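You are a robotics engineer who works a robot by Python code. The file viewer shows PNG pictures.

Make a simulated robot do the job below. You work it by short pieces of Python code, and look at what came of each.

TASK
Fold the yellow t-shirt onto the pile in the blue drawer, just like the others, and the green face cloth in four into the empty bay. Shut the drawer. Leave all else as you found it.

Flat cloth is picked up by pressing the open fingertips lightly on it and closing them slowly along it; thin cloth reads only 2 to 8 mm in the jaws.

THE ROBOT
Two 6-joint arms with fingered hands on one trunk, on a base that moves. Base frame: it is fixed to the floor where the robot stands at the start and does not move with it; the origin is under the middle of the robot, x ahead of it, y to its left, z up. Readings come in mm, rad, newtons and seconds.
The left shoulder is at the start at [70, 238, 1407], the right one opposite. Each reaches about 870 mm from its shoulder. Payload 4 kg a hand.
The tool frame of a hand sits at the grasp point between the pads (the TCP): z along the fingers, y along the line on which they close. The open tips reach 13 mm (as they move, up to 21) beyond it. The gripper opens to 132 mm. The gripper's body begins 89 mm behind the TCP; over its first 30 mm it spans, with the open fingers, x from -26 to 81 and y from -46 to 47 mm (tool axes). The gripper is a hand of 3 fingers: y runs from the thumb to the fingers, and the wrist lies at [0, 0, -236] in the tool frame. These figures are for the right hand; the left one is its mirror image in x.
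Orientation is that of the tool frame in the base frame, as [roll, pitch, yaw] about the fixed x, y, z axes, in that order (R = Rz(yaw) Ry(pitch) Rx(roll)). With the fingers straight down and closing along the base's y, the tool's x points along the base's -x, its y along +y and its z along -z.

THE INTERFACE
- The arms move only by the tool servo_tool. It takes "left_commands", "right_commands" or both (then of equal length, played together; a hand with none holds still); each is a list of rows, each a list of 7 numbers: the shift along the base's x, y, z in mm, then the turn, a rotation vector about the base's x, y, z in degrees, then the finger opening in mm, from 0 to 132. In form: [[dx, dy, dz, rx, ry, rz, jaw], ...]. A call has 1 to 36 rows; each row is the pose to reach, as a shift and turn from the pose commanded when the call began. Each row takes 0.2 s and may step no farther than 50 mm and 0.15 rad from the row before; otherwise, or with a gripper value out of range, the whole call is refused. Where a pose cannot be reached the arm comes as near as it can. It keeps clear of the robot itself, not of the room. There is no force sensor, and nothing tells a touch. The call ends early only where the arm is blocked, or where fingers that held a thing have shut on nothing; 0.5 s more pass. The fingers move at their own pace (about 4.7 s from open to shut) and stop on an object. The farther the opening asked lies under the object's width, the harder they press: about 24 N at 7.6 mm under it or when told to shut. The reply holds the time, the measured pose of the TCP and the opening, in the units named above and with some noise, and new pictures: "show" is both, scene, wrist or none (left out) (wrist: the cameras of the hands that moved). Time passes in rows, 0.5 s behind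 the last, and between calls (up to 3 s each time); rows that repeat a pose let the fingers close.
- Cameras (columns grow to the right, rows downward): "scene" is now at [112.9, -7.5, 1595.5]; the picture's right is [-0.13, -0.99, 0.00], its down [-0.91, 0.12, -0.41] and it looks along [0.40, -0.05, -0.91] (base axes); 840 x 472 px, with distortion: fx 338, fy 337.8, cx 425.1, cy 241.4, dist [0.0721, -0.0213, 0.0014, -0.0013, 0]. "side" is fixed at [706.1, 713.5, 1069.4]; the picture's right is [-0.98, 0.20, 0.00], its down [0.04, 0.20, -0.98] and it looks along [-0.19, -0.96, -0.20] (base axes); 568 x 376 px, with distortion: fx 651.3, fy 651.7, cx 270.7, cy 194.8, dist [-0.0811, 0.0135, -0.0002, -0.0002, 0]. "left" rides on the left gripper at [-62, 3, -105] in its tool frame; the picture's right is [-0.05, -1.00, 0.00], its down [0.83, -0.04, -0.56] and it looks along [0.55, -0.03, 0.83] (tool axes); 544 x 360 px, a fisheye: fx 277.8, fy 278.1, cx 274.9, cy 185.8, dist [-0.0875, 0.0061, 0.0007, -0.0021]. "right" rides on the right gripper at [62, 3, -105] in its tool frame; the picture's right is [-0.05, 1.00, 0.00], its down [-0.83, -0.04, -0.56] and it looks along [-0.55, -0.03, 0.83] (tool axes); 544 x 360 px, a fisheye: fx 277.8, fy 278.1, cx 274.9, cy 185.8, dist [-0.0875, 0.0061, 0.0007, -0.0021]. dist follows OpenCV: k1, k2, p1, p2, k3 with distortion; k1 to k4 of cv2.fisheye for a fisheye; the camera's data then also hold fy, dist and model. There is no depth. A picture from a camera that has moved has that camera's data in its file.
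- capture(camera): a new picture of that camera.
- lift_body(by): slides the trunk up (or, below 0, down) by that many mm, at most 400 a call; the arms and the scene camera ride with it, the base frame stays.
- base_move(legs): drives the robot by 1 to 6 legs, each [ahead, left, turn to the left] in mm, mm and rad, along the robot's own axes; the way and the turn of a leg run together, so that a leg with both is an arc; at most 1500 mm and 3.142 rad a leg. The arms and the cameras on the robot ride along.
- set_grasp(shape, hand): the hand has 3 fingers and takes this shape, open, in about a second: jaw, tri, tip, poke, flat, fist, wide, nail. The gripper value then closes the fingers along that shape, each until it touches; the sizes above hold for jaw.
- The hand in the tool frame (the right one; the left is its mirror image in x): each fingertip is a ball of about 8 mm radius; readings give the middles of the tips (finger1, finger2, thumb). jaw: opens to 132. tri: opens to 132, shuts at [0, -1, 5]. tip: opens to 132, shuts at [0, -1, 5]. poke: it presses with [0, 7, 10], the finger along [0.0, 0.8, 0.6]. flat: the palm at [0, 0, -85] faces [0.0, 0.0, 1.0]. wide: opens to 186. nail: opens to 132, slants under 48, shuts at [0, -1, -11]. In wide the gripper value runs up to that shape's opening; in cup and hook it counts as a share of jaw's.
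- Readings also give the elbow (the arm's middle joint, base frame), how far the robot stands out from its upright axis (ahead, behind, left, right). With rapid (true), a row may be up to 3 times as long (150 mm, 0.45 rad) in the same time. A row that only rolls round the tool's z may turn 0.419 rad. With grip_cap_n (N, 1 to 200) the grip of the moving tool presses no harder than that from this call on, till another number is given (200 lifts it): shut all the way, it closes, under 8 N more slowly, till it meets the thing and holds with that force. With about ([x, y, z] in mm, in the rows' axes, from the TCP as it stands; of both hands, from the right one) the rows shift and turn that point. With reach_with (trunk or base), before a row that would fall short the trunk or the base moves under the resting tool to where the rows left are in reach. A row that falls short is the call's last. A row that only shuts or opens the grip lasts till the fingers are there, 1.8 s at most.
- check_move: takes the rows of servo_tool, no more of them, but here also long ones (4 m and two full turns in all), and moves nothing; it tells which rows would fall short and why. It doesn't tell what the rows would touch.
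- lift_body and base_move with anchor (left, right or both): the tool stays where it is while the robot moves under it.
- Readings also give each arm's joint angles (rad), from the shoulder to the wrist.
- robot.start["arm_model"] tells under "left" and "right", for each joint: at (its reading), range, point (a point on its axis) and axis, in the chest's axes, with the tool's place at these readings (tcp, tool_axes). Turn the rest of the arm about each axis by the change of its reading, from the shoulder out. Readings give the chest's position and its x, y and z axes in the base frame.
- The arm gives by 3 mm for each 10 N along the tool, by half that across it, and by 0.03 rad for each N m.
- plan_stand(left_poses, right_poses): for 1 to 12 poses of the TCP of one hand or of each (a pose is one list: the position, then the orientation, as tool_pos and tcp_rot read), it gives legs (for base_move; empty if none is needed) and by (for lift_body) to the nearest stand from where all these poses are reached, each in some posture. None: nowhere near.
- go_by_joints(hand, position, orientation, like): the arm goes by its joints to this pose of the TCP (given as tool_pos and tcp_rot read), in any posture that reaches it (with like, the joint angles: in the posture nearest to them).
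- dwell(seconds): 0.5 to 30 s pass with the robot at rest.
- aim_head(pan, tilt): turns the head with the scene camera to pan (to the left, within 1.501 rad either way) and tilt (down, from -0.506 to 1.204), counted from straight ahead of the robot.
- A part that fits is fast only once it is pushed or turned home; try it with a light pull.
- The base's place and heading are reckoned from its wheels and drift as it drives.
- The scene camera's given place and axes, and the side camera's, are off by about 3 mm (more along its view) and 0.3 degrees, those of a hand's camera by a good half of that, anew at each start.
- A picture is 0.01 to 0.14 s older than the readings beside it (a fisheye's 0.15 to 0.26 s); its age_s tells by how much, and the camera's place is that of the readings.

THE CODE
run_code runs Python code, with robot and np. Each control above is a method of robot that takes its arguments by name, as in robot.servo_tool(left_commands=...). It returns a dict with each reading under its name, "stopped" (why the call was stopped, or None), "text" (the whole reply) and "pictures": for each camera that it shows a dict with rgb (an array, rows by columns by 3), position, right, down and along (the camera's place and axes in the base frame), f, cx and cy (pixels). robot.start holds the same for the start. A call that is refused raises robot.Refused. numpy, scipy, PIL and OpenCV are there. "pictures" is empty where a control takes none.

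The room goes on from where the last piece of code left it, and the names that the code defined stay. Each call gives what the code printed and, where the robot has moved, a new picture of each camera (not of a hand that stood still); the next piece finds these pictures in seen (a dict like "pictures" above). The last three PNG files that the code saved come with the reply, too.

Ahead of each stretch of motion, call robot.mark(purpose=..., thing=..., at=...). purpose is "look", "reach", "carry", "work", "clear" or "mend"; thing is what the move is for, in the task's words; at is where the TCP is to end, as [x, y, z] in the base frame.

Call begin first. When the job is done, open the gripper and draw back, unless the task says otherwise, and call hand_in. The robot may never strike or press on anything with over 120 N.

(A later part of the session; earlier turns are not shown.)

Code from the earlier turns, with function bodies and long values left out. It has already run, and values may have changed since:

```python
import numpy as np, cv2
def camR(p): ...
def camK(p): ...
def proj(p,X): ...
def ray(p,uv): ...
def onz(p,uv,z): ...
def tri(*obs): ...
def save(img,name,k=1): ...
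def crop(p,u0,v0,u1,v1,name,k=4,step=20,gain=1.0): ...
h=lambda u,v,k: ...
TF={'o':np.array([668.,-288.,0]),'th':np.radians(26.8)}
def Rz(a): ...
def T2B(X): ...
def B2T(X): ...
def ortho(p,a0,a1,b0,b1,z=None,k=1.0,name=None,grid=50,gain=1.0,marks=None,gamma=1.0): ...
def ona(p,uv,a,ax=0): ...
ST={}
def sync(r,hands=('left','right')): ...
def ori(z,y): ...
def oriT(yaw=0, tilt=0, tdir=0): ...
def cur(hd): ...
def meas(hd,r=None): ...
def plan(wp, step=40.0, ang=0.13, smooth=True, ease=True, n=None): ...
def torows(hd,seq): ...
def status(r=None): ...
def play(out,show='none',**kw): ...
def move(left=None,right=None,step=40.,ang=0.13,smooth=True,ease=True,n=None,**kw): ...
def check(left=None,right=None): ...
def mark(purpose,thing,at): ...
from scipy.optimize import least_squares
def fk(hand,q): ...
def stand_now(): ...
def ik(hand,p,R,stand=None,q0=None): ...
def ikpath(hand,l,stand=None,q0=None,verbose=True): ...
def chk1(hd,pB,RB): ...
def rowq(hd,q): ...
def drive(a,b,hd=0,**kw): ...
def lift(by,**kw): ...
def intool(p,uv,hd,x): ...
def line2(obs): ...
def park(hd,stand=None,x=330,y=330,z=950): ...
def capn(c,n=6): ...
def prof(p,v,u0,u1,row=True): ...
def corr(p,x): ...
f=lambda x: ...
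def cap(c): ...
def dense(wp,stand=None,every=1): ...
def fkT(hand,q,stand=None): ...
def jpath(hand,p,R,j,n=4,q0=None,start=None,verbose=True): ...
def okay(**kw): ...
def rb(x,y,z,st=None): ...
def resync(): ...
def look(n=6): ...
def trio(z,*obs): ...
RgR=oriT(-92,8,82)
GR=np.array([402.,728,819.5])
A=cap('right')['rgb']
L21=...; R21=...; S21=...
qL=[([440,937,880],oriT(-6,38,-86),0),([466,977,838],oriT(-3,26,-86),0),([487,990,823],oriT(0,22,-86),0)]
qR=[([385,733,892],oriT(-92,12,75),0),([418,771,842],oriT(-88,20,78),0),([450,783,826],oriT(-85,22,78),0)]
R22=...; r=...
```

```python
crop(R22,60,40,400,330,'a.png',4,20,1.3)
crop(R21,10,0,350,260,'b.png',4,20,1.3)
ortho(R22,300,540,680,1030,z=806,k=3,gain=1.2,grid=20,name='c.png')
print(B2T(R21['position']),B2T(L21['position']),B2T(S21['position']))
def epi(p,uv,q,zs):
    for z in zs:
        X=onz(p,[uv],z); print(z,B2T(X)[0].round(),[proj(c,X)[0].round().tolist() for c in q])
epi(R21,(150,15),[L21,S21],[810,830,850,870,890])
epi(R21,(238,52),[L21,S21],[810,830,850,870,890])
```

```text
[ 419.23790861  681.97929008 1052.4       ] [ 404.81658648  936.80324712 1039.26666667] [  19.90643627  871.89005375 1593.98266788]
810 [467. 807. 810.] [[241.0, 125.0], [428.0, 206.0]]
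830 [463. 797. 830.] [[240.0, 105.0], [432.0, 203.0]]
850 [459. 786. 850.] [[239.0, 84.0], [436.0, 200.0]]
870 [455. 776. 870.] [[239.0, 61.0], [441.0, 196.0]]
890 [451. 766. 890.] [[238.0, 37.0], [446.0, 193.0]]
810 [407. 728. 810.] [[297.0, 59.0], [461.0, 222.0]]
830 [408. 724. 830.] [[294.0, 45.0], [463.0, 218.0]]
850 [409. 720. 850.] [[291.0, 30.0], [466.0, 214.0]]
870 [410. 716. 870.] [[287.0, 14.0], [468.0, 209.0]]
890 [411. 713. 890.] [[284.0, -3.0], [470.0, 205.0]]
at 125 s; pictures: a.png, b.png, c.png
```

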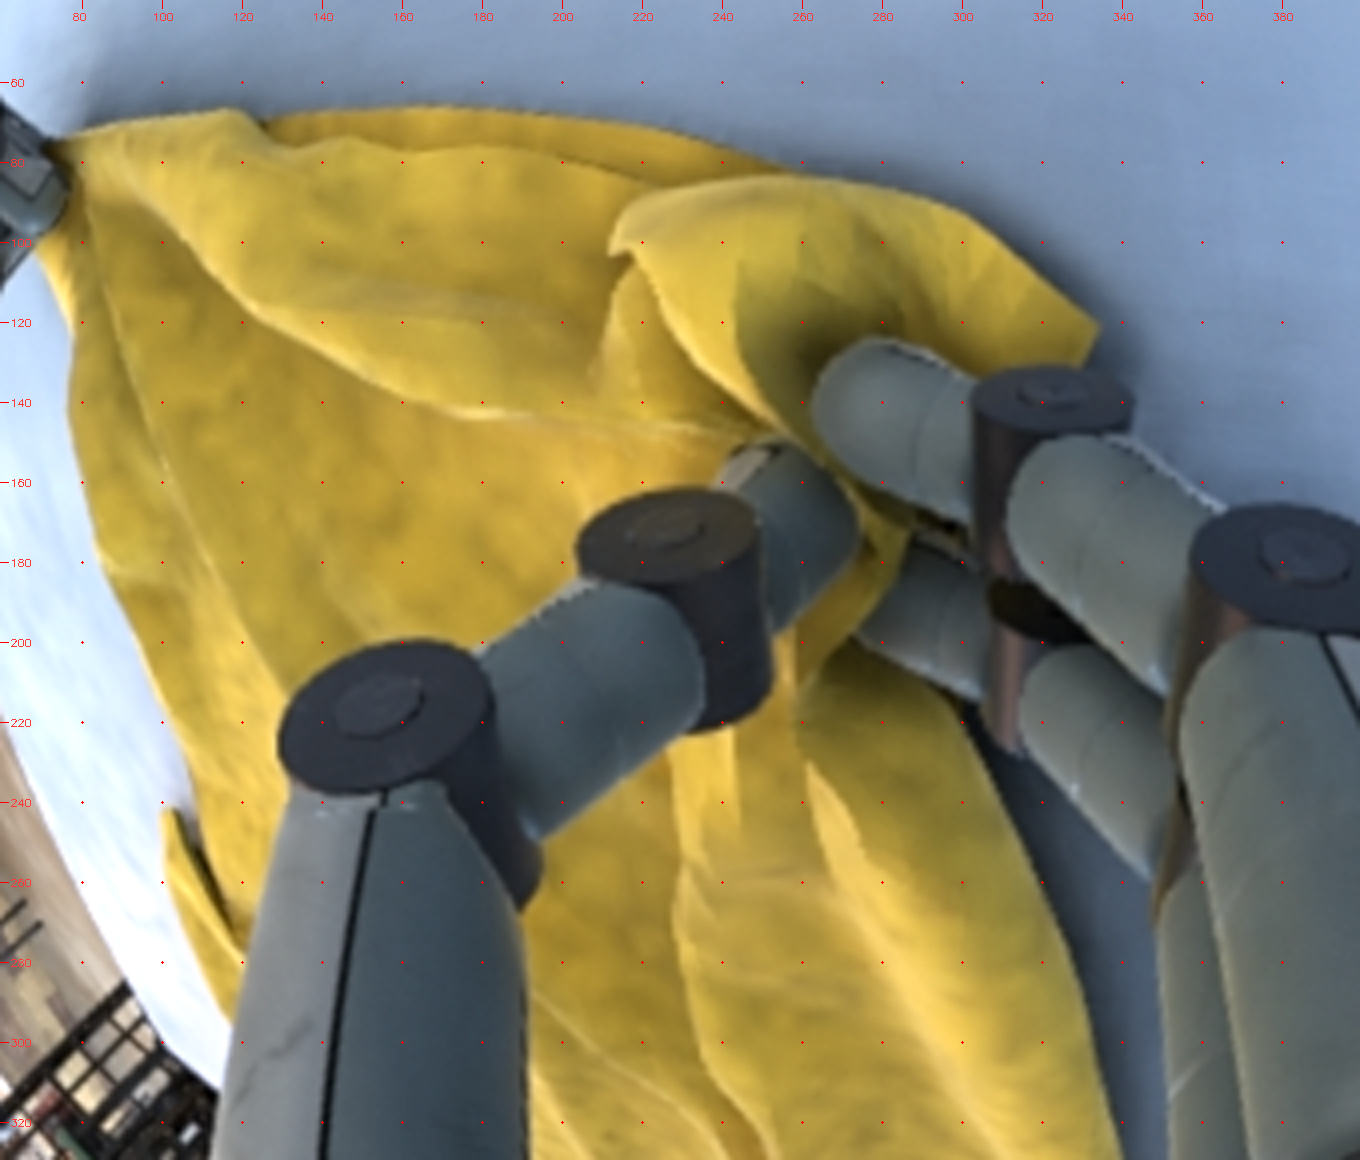

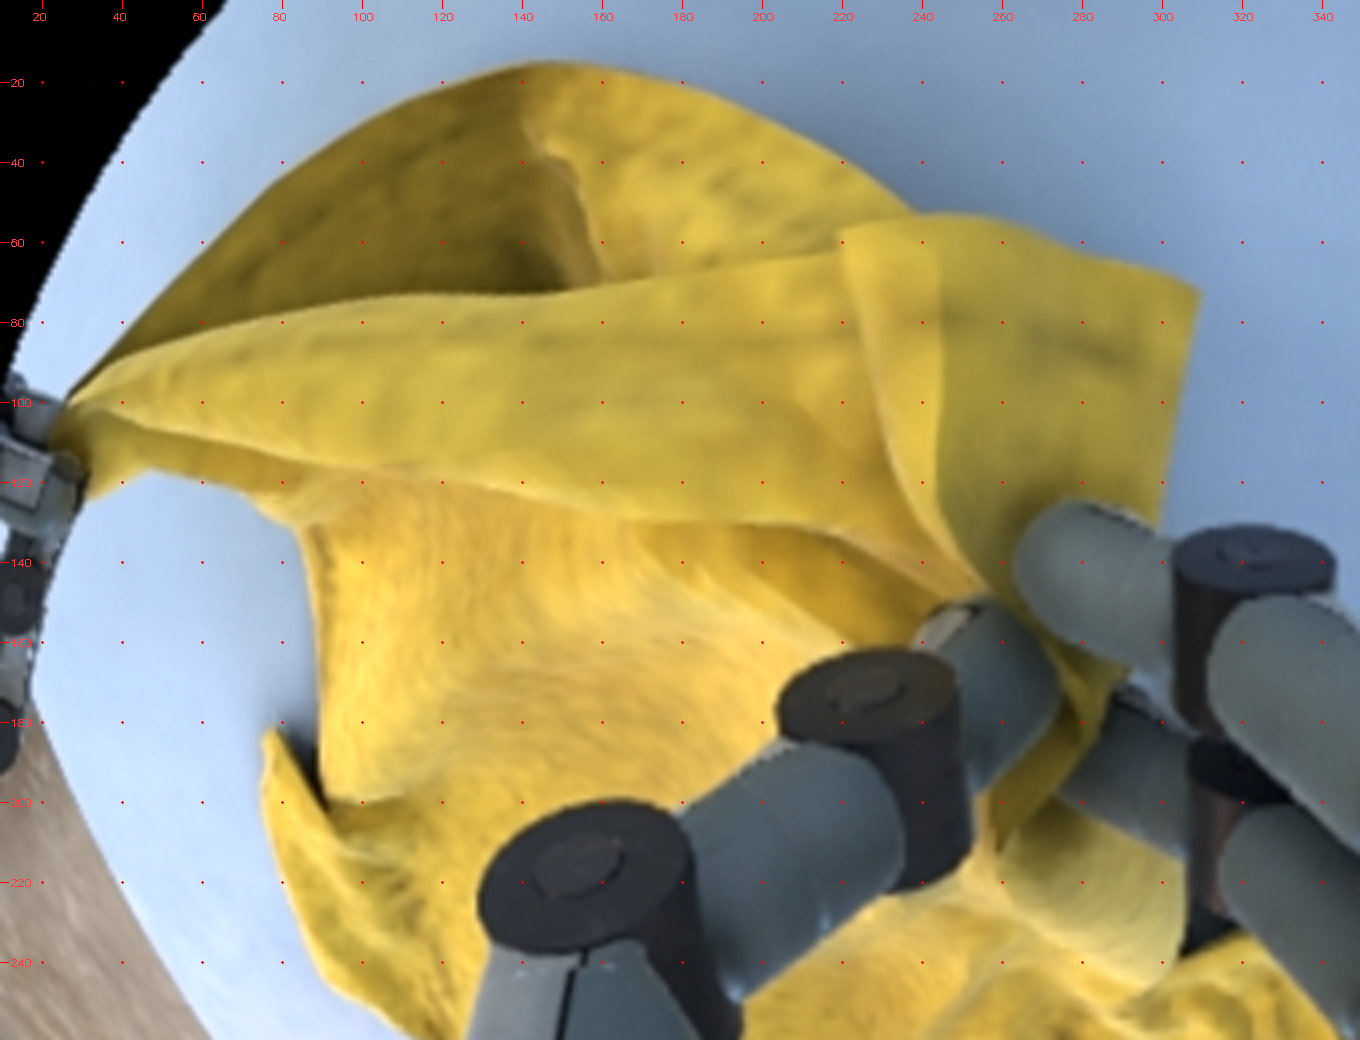

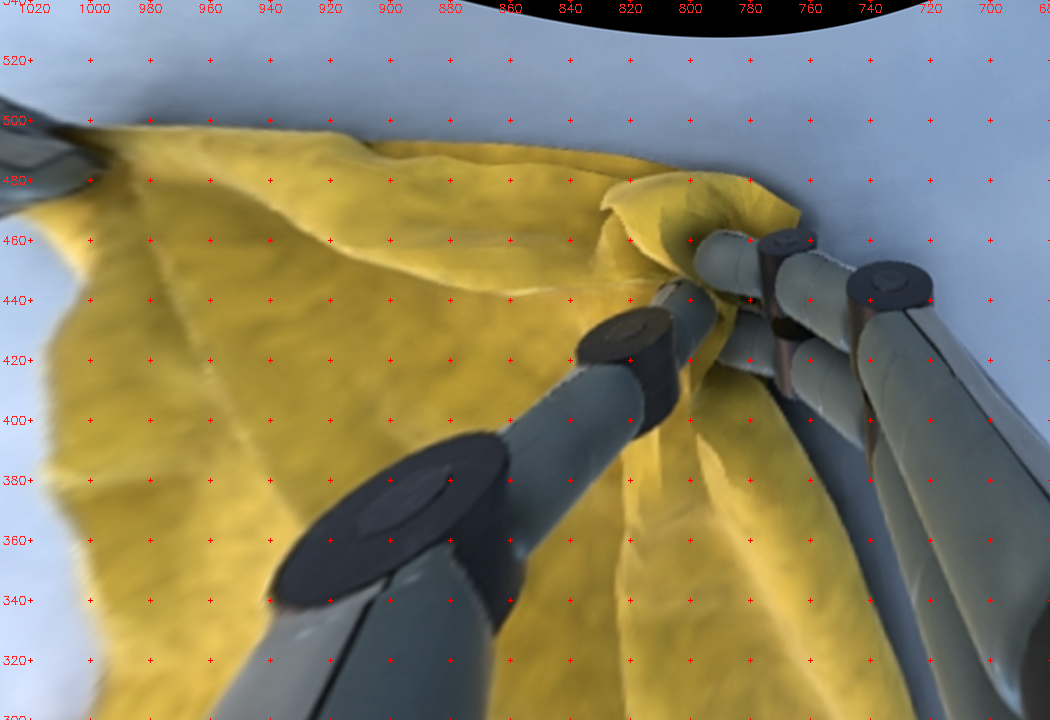

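```python
pr,Rr_,_=cur('right')
pR=[(pr+[3,-12,35],Rr_,40),([470,742,895],oriT(-80,14,82),40)]
if okay(right=pR):
    mark('reach','yellow t-shirt hem corner',[460,760,820])
    move(right=[(None,None,22)],n=1)
    move(right=pR,step=[18,25]); status()
    S23,L23,R23=look(8)
    ortho(S23,120,560,580,1120,z=808,k=2,name='a.png',gain=1.15)
    crop(R23,60,60,400,340,'b.png',4,20,1.3)
```

```text
4 rows: every row is in reach
left [485.3 990.4 823.2] cmd [487. 990. 823.] z [ 0.03 -0.37 -0.93] y [1.   0.   0.03] jaw 0.0 q [0.6, -0.061, 0.0, 0.693, 0.347, -1.267, -0.066] elbow [ 181. 1095. 1160.]
right [469.4 741.6 895.2] cmd [470. 742. 895.] z [ 0.03  0.24 -0.97] y [ 0.18 -0.96 -0.23] jaw 39.4 q [0.459, -0.098, 0.0, 1.18, 0.155, -1.599, 1.443] elbow [ 143.  671. 1134.]
t 128.3 robot [-91. 881.] 0.1 chest z 1406.4 stopped None
at 128 s; pictures: scene, right, side, a.png, b.png
```

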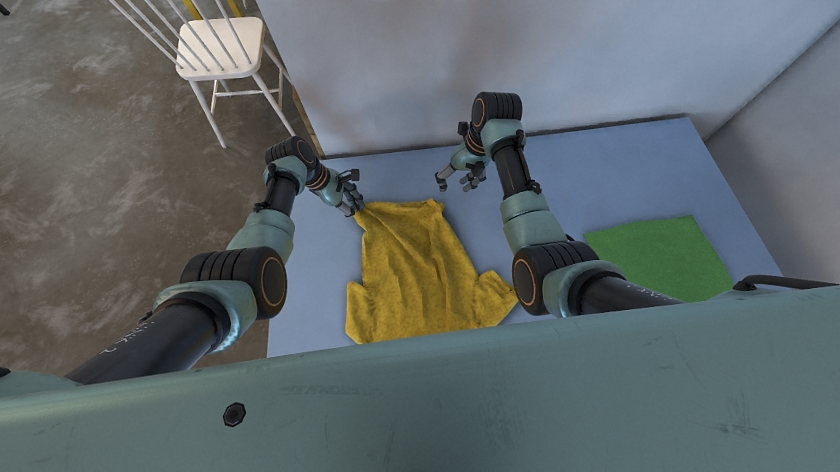

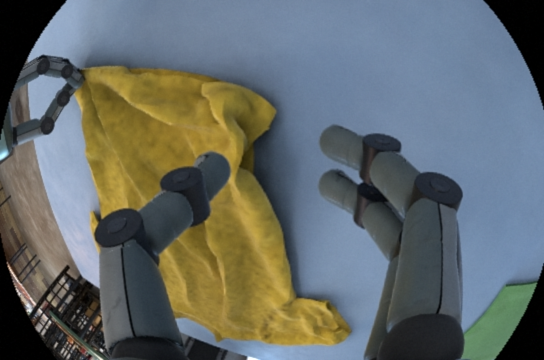

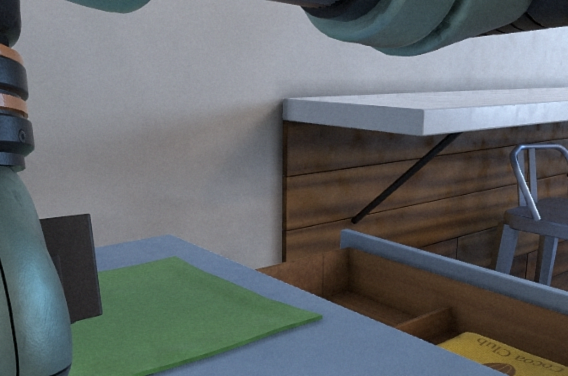

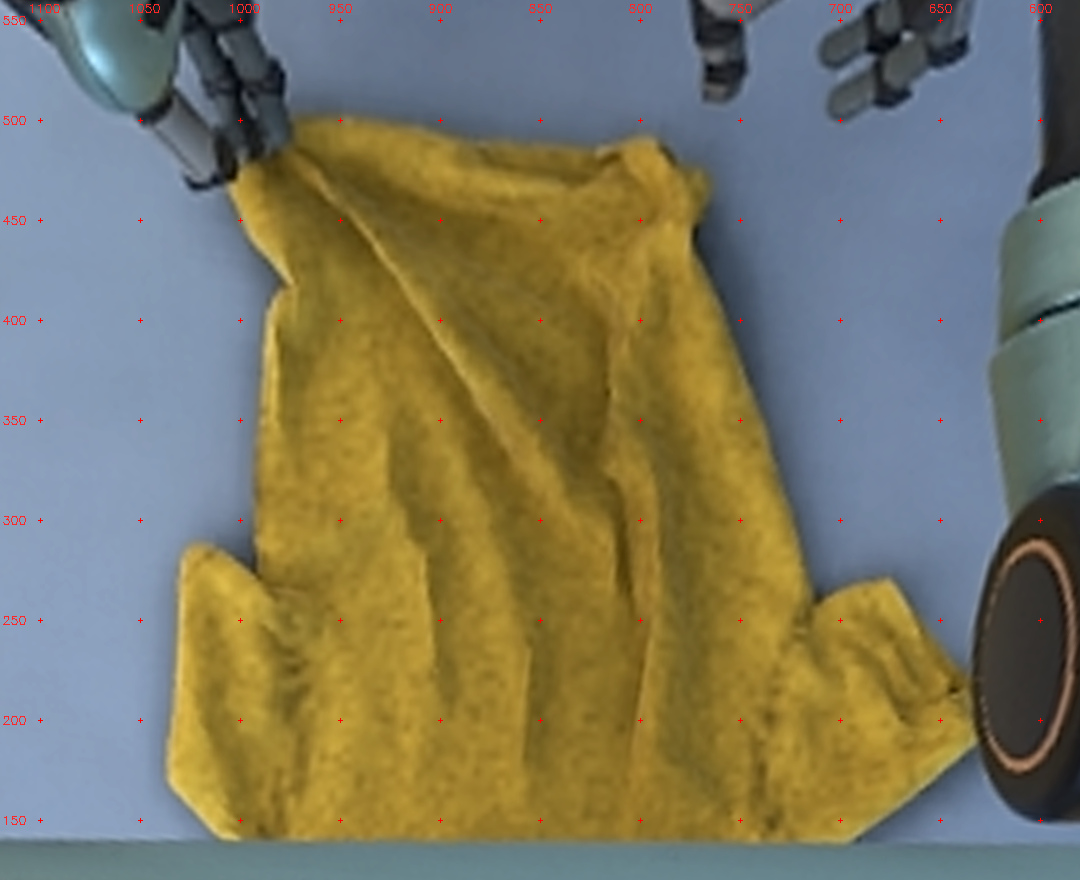

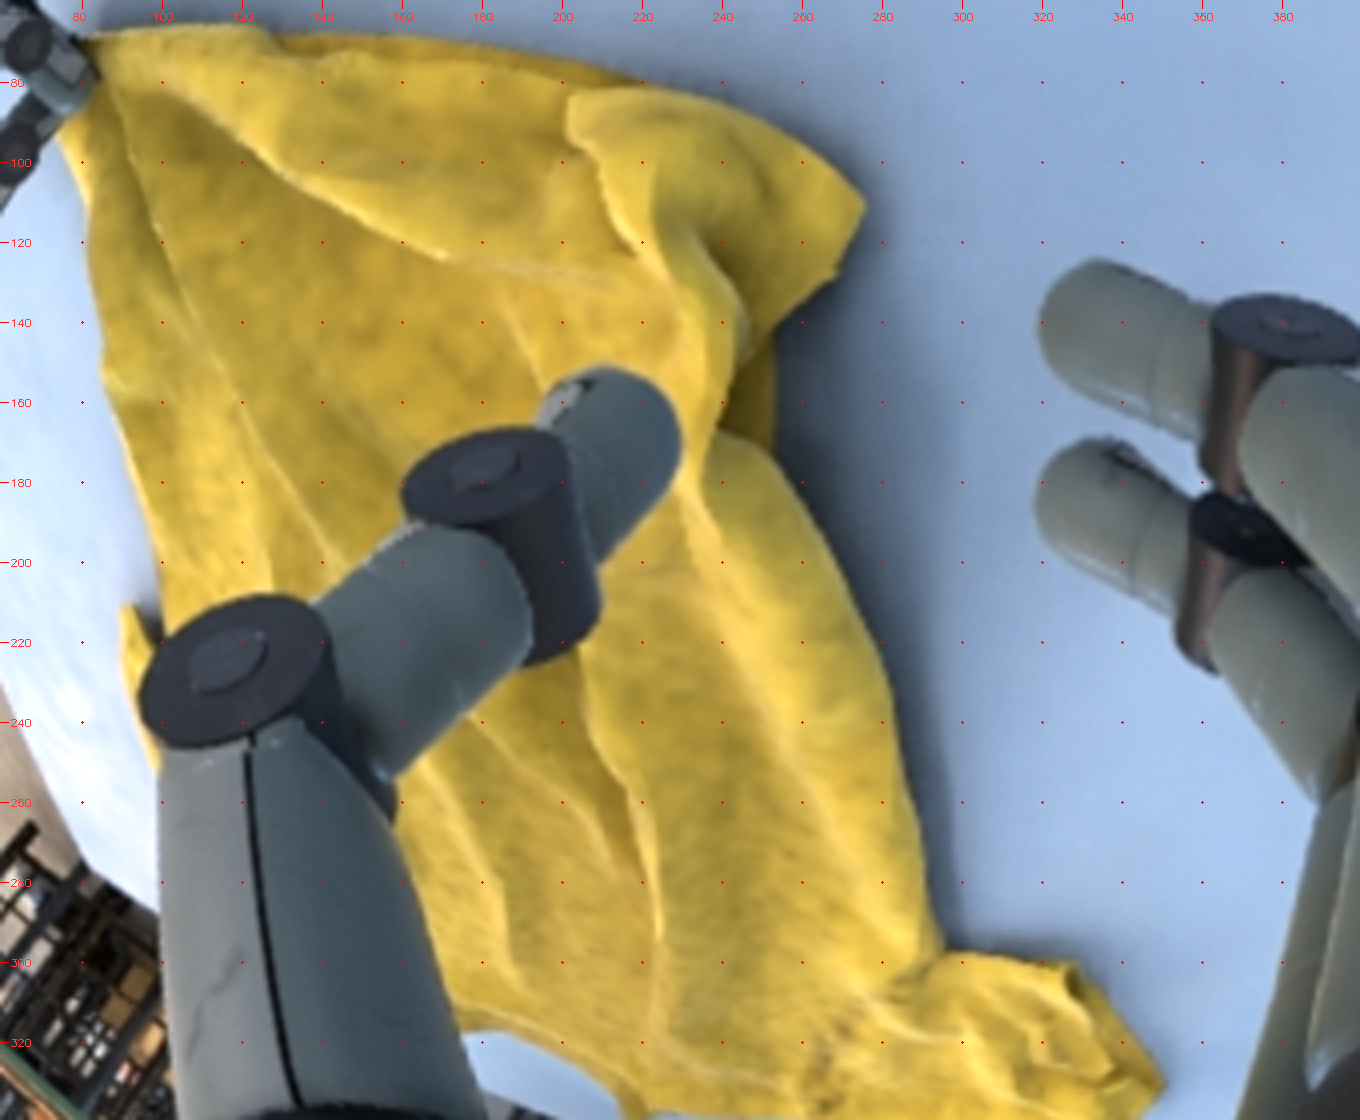

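```python
def tip_pose(R,pt,tipvec,zc):
    # TCP so that the ball at tool point tipvec has its middle over pt, its bottom at zc
    return np.array([pt[0],pt[1],zc+8.])-R@np.array(tipvec,float)
Rd=oriT(-90,26,90); tv=[0,27.5,5.3]
p1=tip_pose(Rd,(461,781),tv,799.5); p2=tip_pose(Rd,(474,718),tv,799.5); print(p1,p2)
pR=[(p1+[0,-6,28],Rd,40),(p1,Rd,40)]
if okay(right=pR+[(p2,Rd,40)]):
    mark('work','yellow t-shirt hem corner',p2)
    move(right=pR,step=[25,14]); status()
    A=cap('right')['rgb']
    move(right=[(p2,Rd,40)],step=14); status()
    S24,L24,R24=look(6)
    ortho(S24,120,560,580,1120,z=808,k=2,name='a.png',gain=1.15)
    save(np.clip(1.25*np.hstack([A,R24['rgb']]),0,255),'b.png',1.6)
```

```text
[461.         803.3934692  824.31881498] [474.         740.3934692  824.31881498]
6 rows: every row is in reach
left [484.6 990.  823.6] cmd [487. 990. 823.] z [ 0.03 -0.37 -0.93] y [1.   0.   0.03] jaw 0.0 q [0.602, -0.061, 0.0, 0.686, 0.347, -1.264, -0.068] elbow [ 182. 1095. 1160.]
right [461.5 802.3 827.7] cmd [461.  803.4 824.3] z [-0.    0.44 -0.9 ] y [ 0.   -0.9  -0.44] jaw 39.0 q [0.531, -0.11, 0.0, 0.792, 0.367, -1.316, 1.531] elbow [ 162.  675. 1147.]
t 129.9 robot [-91. 881.] 0.1 chest z 1406.5 stopped None
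left [485.4 989.8 823.3] cmd [487. 990. 823.] z [ 0.03 -0.37 -0.93] y [1.   0.   0.03] jaw 0.0 q [0.604, -0.061, 0.0, 0.684, 0.347, -1.262, -0.068] elbow [ 182. 1095. 1161.]
right [474.9 742.3 827. ] cmd [474.  740.4 824.3] z [-0.    0.44 -0.9 ] y [-0.   -0.9  -0.44] jaw 39.1 q [0.59, 0.0, 0.0, 0.702, 0.471, -1.319, 1.443] elbow [ 177.  640. 1157.]
t 131.6 robot [-91. 881.] 0.1 chest z 1406.4 stopped None
at 132 s; pictures: scene, right, side, a.png, b.png
```

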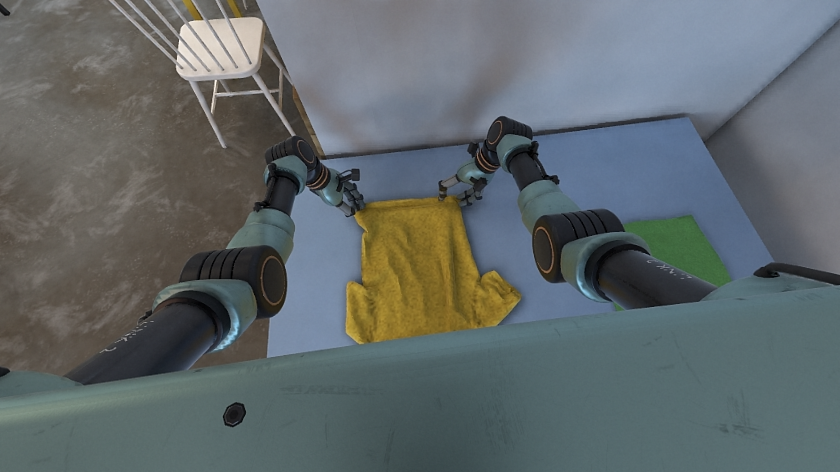

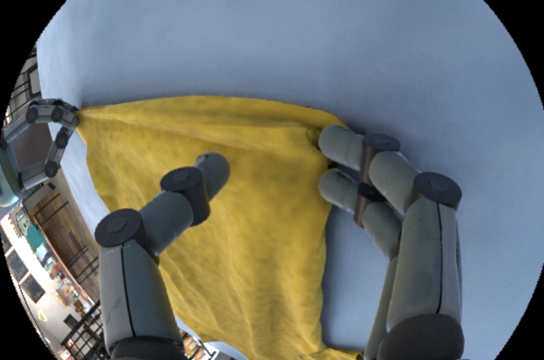

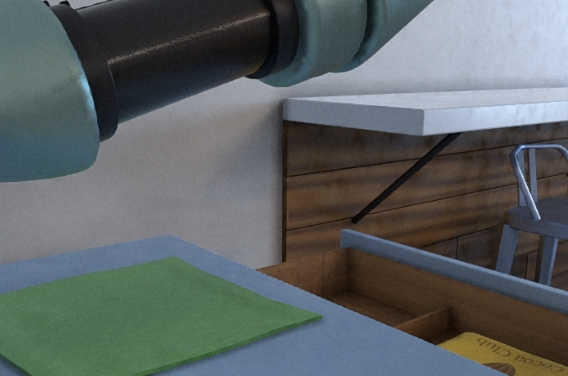

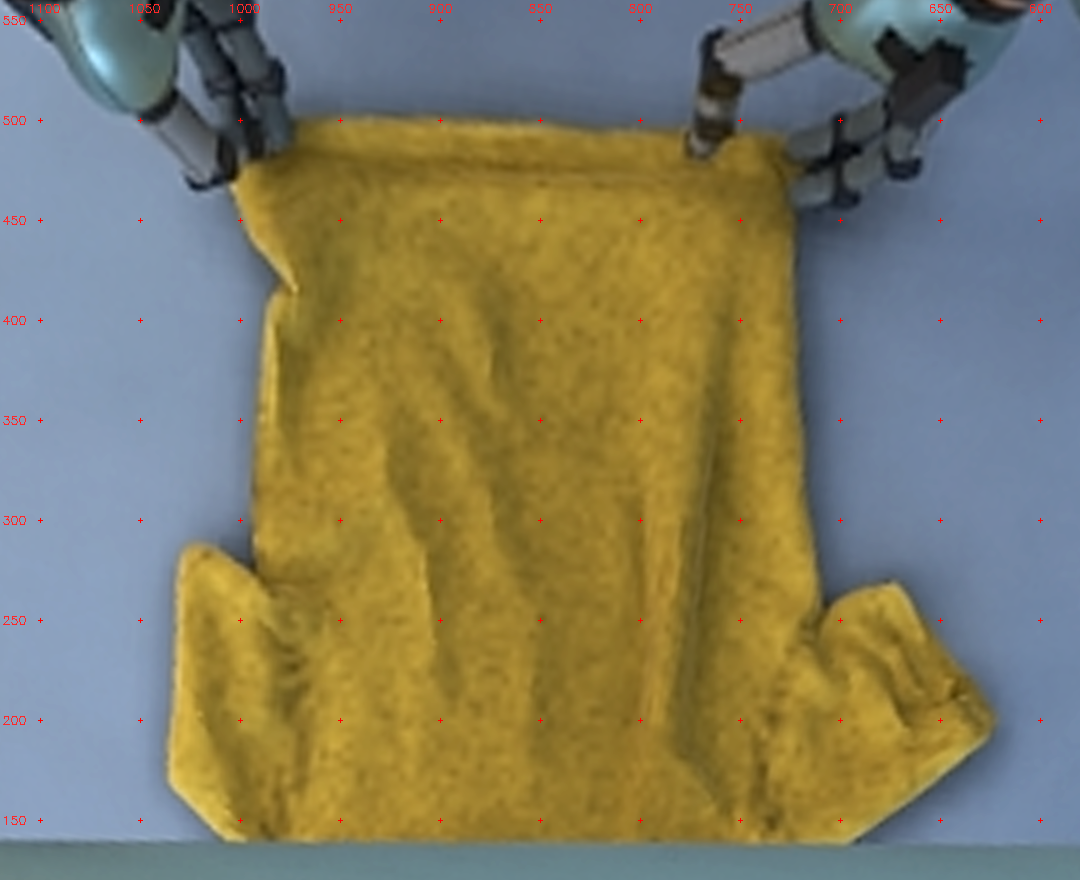

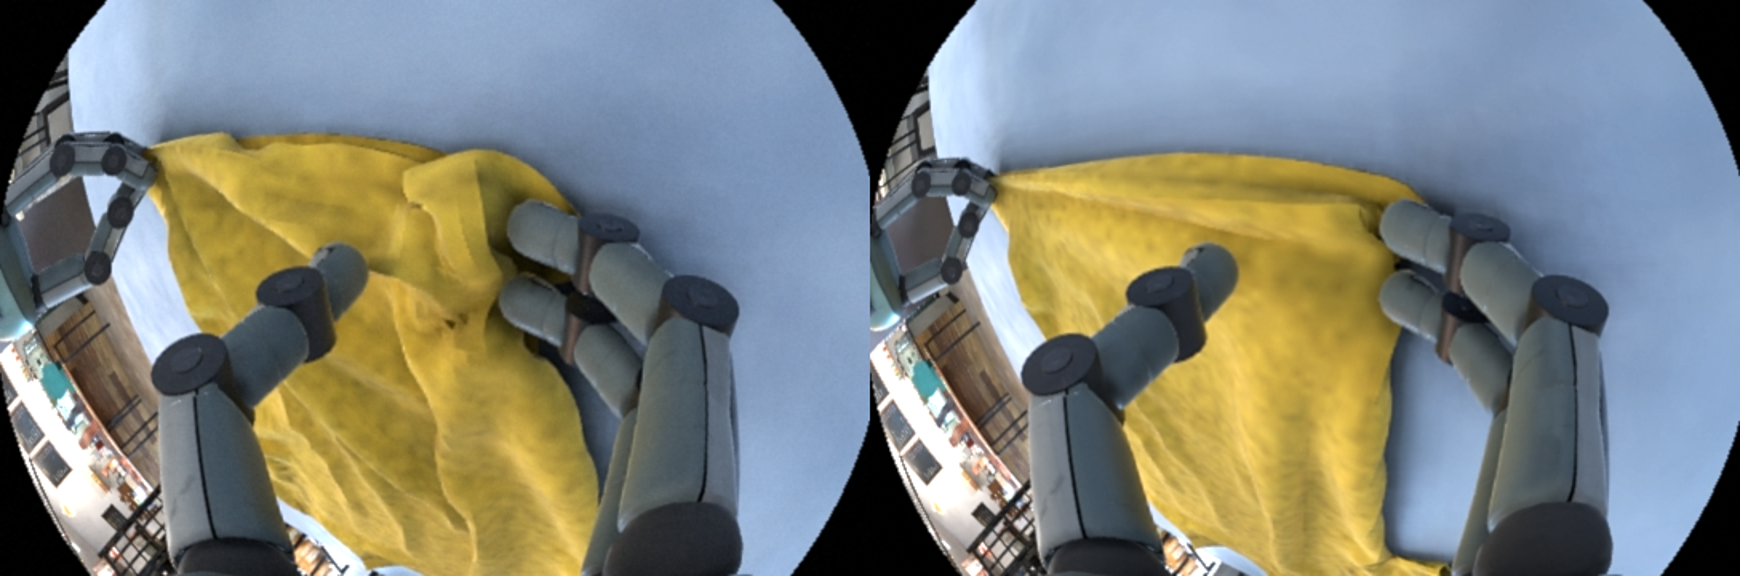

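```python
(pl,Rl,_),(pr,Rr_,_)=cur('left'),cur('right')
RdL=oriT(0,23,-82); tvl=[12,17,5.5]
l1=tip_pose(RdL,(385,978),tvl,800); l2=tip_pose(RdL,(385,999),tvl,800)
RdR=oriT(-90,16,90)
r1=tip_pose(RdR,(320,735),tv,800); r2=tip_pose(RdR,(320,710),tv,800); print(l1,l2,r1,r2)
pL=[(pl+[4,6,32],Rl,20),(l1+[15,5,38],RdL,20),(l1,RdL,20)]; pR=[(pr+[0,0,32],Rr_,40),(r1+[15,-5,38],RdR,40),(r1,RdR,40)]
if okay(left=pL,right=pR):
    mark('work','yellow t-shirt',r2)
    move(left=[(None,None,18)],n=1)
    move(left=pL,right=pR,step=[22,35,16]); status()
    move(left=[(l2,None,20)],right=[(r2,None,40)],step=10)
    move(left=[(l2+[-10,25,50],None,44),([330,1075,930],oriT(0,12,-70),44)],right=[(r2+[-5,-15,50],None,44),([320,670,930],oriT(-50,8,70),44)],step=[25,35]); status()
    S25,L25,R25=look(6)
    ortho(S25,120,560,580,1120,z=808,k=2,name='a.png',gain=1.15)
```

```text
[367.59561887 968.87732122 816.78147195] [367.59561887 989.87732122 816.78147195] [320.         759.97381865 820.67471427] [320.         734.97381865 820.67471427]
7 rows: every row is in reach
left [365.4 968.9 818.4] cmd [367.6 968.9 816.8] z [ 0.05 -0.39 -0.92] y [1.   0.01 0.05] jaw 19.9 q [0.11, -0.131, 0.0, 1.37, 0.269, -1.426, -0.021] elbow [  40. 1073. 1094.]
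right [319.9 759.  823. ] cmd [320.  760.  820.7] z [ 0.    0.27 -0.96] y [ 0.   -0.96 -0.27] jaw 39.1 q [-0.002, -0.155, 0.0, 1.543, 0.12, -1.541, 1.559] elbow [   4.  689. 1090.]
t 136.8 robot [-91. 881.] 0.1 chest z 1406.4 stopped None
left [ 328.2 1075.9  930.9] cmd [ 330. 1075.  930.] z [ 0.07 -0.2  -0.98] y [1.   0.01 0.07] jaw 43.0 q [-0.012, 0.033, 0.0, 1.923, 0.237, -1.827, 0.075] elbow [   2. 1126. 1086.]
right [319.2 669.9 930.1] cmd [320. 670. 930.] z [ 0.04  0.13 -0.99] y [ 0.64 -0.76 -0.07] jaw 43.4 q [-0.014, 0.002, 0.0, 1.932, 0.141, -1.869, 0.916] elbow [   0.  640. 1086.]
t 140.3 robot [-91. 881.] 0.1 chest z 1406.4 stopped None
at 140 s; pictures: scene, right, left, side, a.png
```

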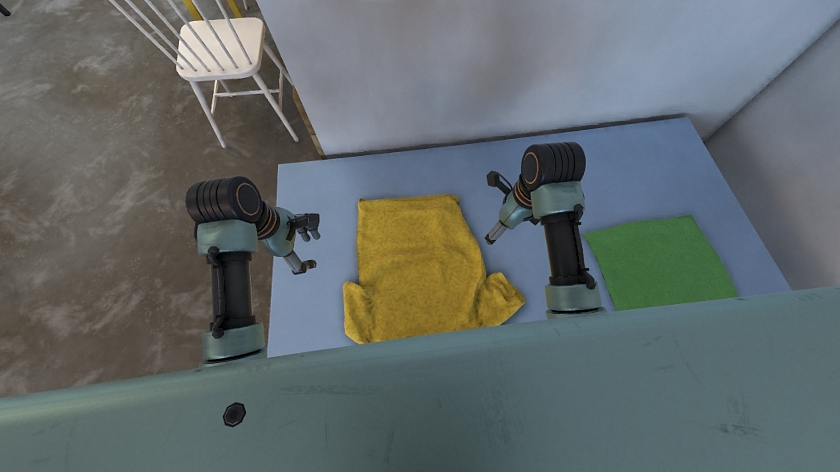

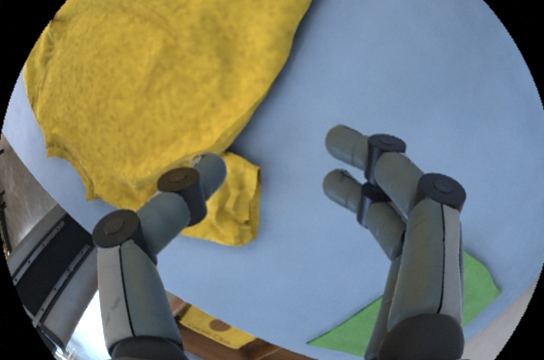

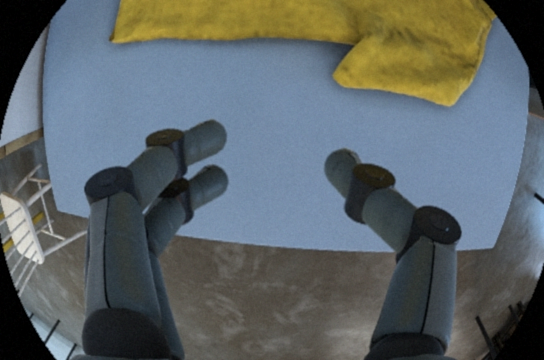

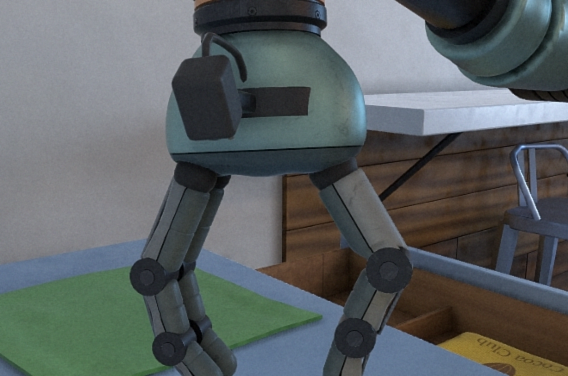

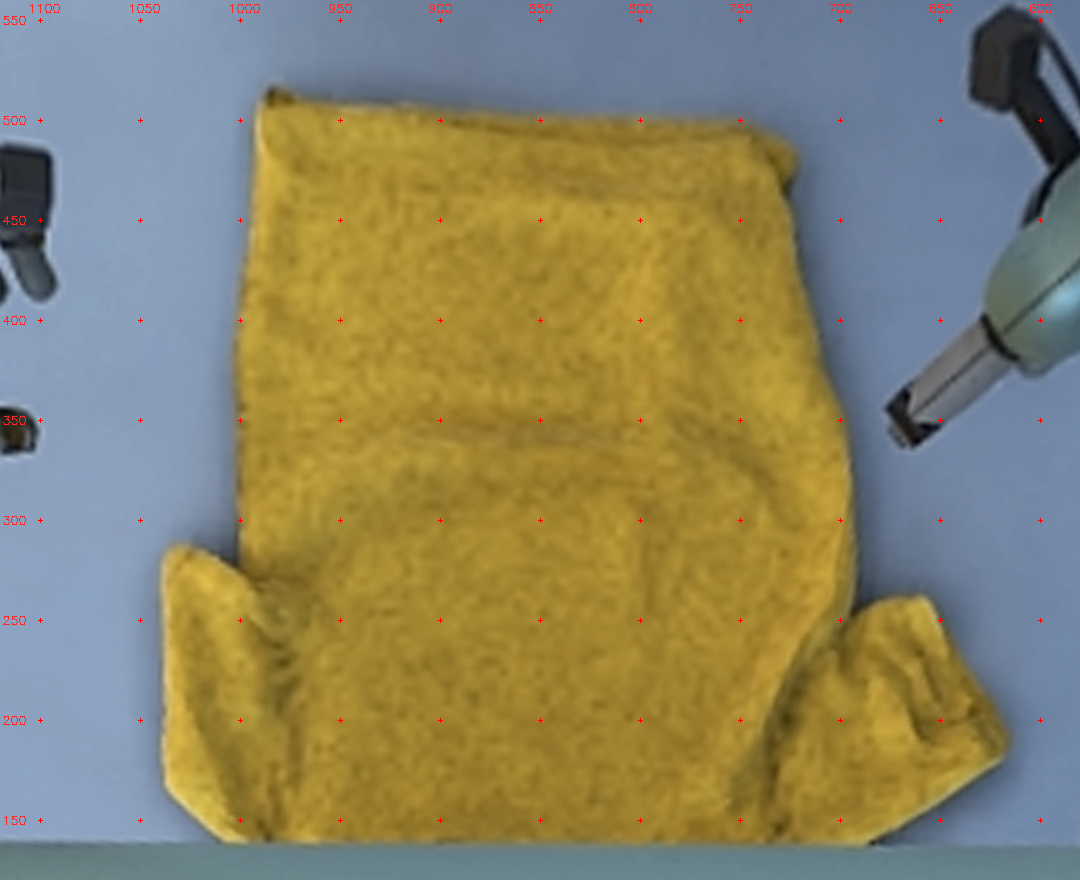

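```python
lib7=r'''
def legs_to(pts):
    x,y,hh=ST['r']['robot x, y, heading']; p=np.array([x,y]); L=[]
    for a,b,hd in pts:
        tgt=T2B([a,b,0])[:2]; th=TF['th']+np.radians(hd)-hh; d=Rz(-hh)[:2,:2]@(tgt-p)
        if abs(th)>1e-3:
            V=np.array([[np.sin(th),-(1-np.cos(th))],[1-np.cos(th),np.sin(th)]])/th; d=np.linalg.solve(V,d)
        L.append([float(d[0]),float(d[1]),float(th)]); p=tgt; hh+=th
    return L
def drives(pts,**kw):
    L=legs_to(pts); print(np.round(L,2).tolist()); r=robot.base_move(legs=L,**kw); sync(r); status(); return r
'''
open('/workdir/lib7.py','w').write(lib7); exec(lib7)
def base_clear(pts,n=20):
    # least distance of the table legs to the base's box along the legs
    x,y,hh=ST['r']['robot x, y, heading']; p=np.array([x,y]); out=[]
    for dx,dy,th in legs_to(pts):
        m=1e9
        for i in range(n):
            p=p+Rz(hh+th/n/2)[:2,:2]@np.array([dx,dy])/n; hh+=th/n
            for c in [(a,b) for a in (12,54,600,645) for b in (1148,1192)]:
                q=np.abs(Rz(-hh)[:2,:2]@(T2B([*c,0])[:2]-p))-[265,220]; m=min(m,np.linalg.norm(np.maximum(q,0))+min(0,q.max()))
        out.append(round(m))
    return out
pts=[(-310,890,0),(-340,1230,0),(320,1540,-90)]
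print(base_clear(pts), np.round(legs_to(pts),2))
pts=[(-300,890,0),(-370,1250,-8),(322,1530,-90)]
print(base_clear(pts), np.round(legs_to(pts),2))
```

```text
[40, 60, 29] [[-218.57    9.19   -0.  ]
 [ -30.    340.      0.  ]
 [ 274.89  761.84   -1.57]]
[40, 54, 37] [[-2.0857e+02  9.1800e+00 -0.0000e+00]
 [-9.5020e+01  3.5453e+02 -1.4000e-01]
 [ 2.6469e+02  7.7001e+02 -1.4300e+00]]
at 140 s; pictures: none, as the robot has not moved
```

```python
pts=[(-360,881,0),(-420,1250,0),(322,1590,-90)]
print(base_clear(pts))
mark('reach','yellow t-shirt left side',[330,1000,830])
r=drives(pts); resync()
S26=capn('scene',6)
ortho(S26,-50,720,550,1350,z=800,k=1.4,name='a.png',gain=1.1)
```

```text
[47, 113, 96]
[[-268.58, 0.22, -0.0], [-60.0, 369.0, 0.0], [315.73, 849.8, -1.57]]
left [ 523.6 1172.7  931. ] cmd [ 523.6 1172.7  931. ] z [-0.2  -0.07 -0.98] y [-0.03 -1.    0.07] jaw 43.0 q [-0.014, 0.033, 0.0, 1.923, 0.237, -1.827, 0.075] elbow [ 585. 1497. 1086.]
right [ 118.4 1194.4  930.5] cmd [ 118.4 1194.4  930.5] z [ 0.13 -0.05 -0.99] y [-0.78 -0.62 -0.07] jaw 43.4 q [-0.012, 0.0, 0.0, 1.932, 0.14, -1.871, 0.916] elbow [  99. 1514. 1086.]
t 148.6 robot [ 344. 1601.] -92.0 chest z 1406.4 stopped None
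resync left [ 1.2 -1.3 -0.1] 0.1
resync right [-0.8 -0.  -0.1] 0.1
at 149 s; pictures: scene, right, left, side, a.png
```

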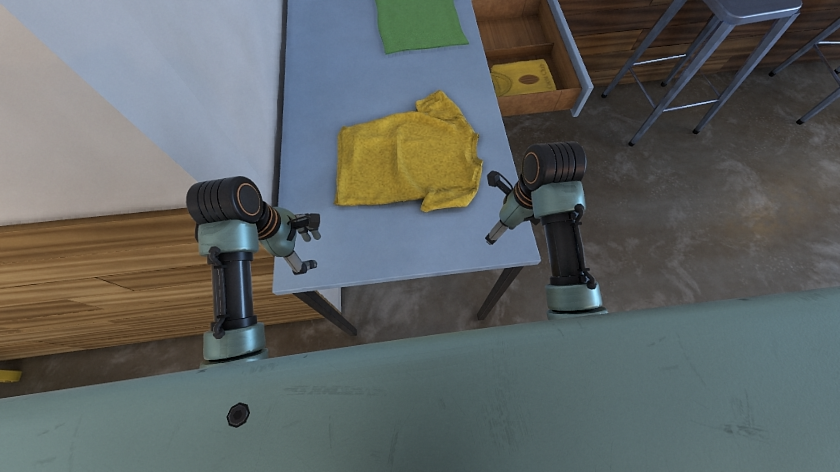

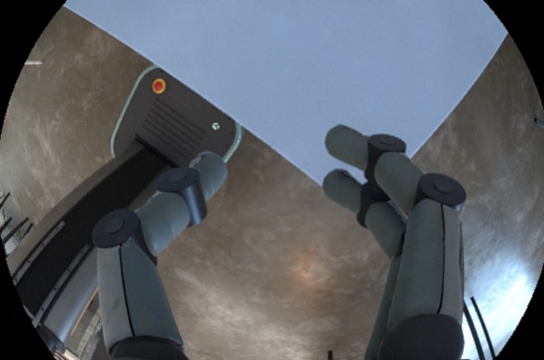

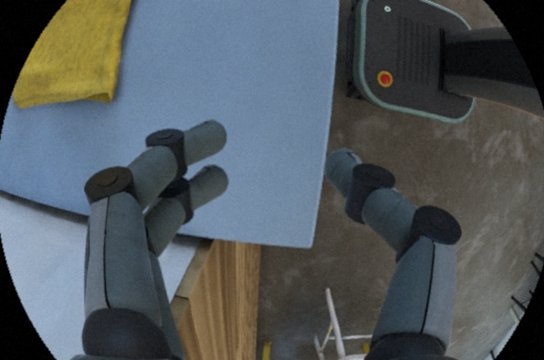

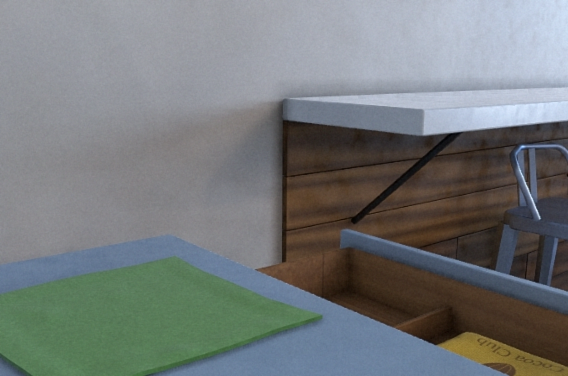

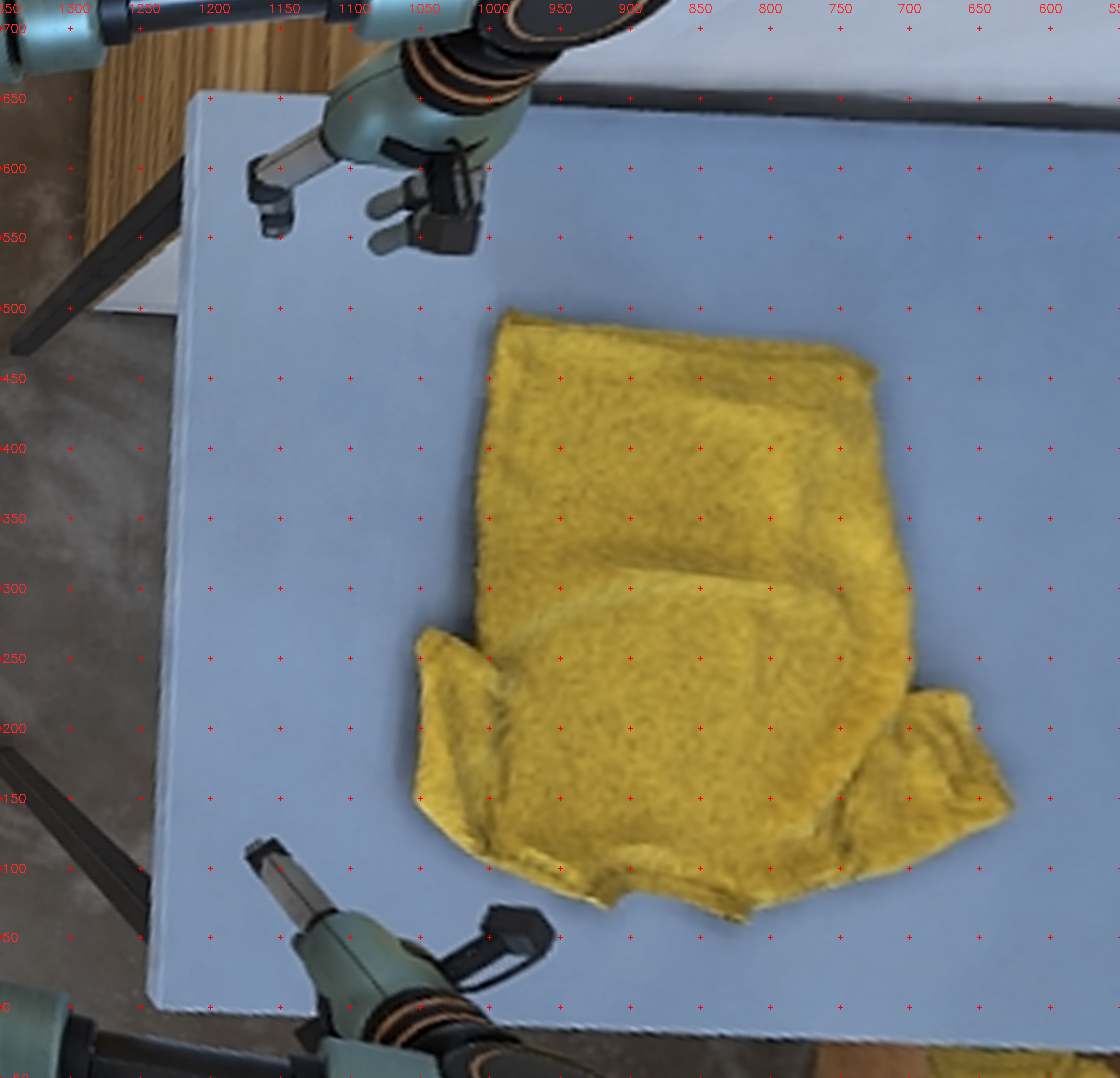

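```python
lib8=r'''
def reanchor(cons):
    # cons: (a_seen,b_seen,a_true or None,b_true or None) in the present table frame
    Pb=T2B([[c[0],c[1],0] for c in cons]); o0,t0=TF['o'].copy(),TF['th']
    def f(x):
        Q=(Pb-(o0+[x[0],x[1],0]))@Rz(t0+x[2]/1000); r=[]
        for q,c in zip(Q,cons):
            if c[2] is not None: r.append(q[0]-c[2])
            if c[3] is not None: r.append(q[1]-c[3])
        return np.array(r)
    s=least_squares(f,np.zeros(3)); TF['o']=o0+[s.x[0],s.x[1],0]; TF['th']=t0+s.x[2]/1000
    print('shift',s.x[:2].round(1),'deg',round(np.degrees(s.x[2]/1000),2),'res',s.fun.round(1))
'''
open('/workdir/lib8.py','w').write(lib8); exec(lib8)
reanchor([(-2,1238,4,1204),(655,1210,657,1204),(-29,600,4,None),(629,600,657,None)])
status()
print('feet',B2T(onz(S26,[(353,334),(480,317)],0)).round())
def orthoE(p,*a,name='a.png',**k):
    im=ortho(p,*a,**k); save(im,name); return im
ortho(S26,40,560,580,1100,z=808,k=2.2,name='a.png',gain=1.15)
crop(S26,280,250,560,350,'b.png',5,20,1.4)
```

```text
shift [-64.9   6.6] deg -2.44 res [-2.3 -0.   2.2  0.  -2.2  2.3]
left [ 529.5 1161.1  931. ] cmd [ 530.  1159.5  930.9] z [-0.19 -0.07 -0.98] y [ 0.02 -1.    0.07] jaw 43.0 q [-0.014, 0.033, 0.0, 1.923, 0.237, -1.827, 0.075] elbow [ 577. 1488. 1086.]
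right [ 123.8 1165.6  930.5] cmd [ 123.1 1165.9  930.4] z [ 0.13 -0.04 -0.99] y [-0.76 -0.65 -0.07] jaw 43.4 q [-0.012, 0.0, 0.0, 1.932, 0.14, -1.871, 0.916] elbow [  91. 1484. 1086.]
t 148.6 robot [ 332. 1582.] -89.6 chest z 1406.4 stopped None
feet [[ 624. 1181.    0.]
 [  34. 1178.    0.]]
at 149 s; pictures: a.png, b.png
```

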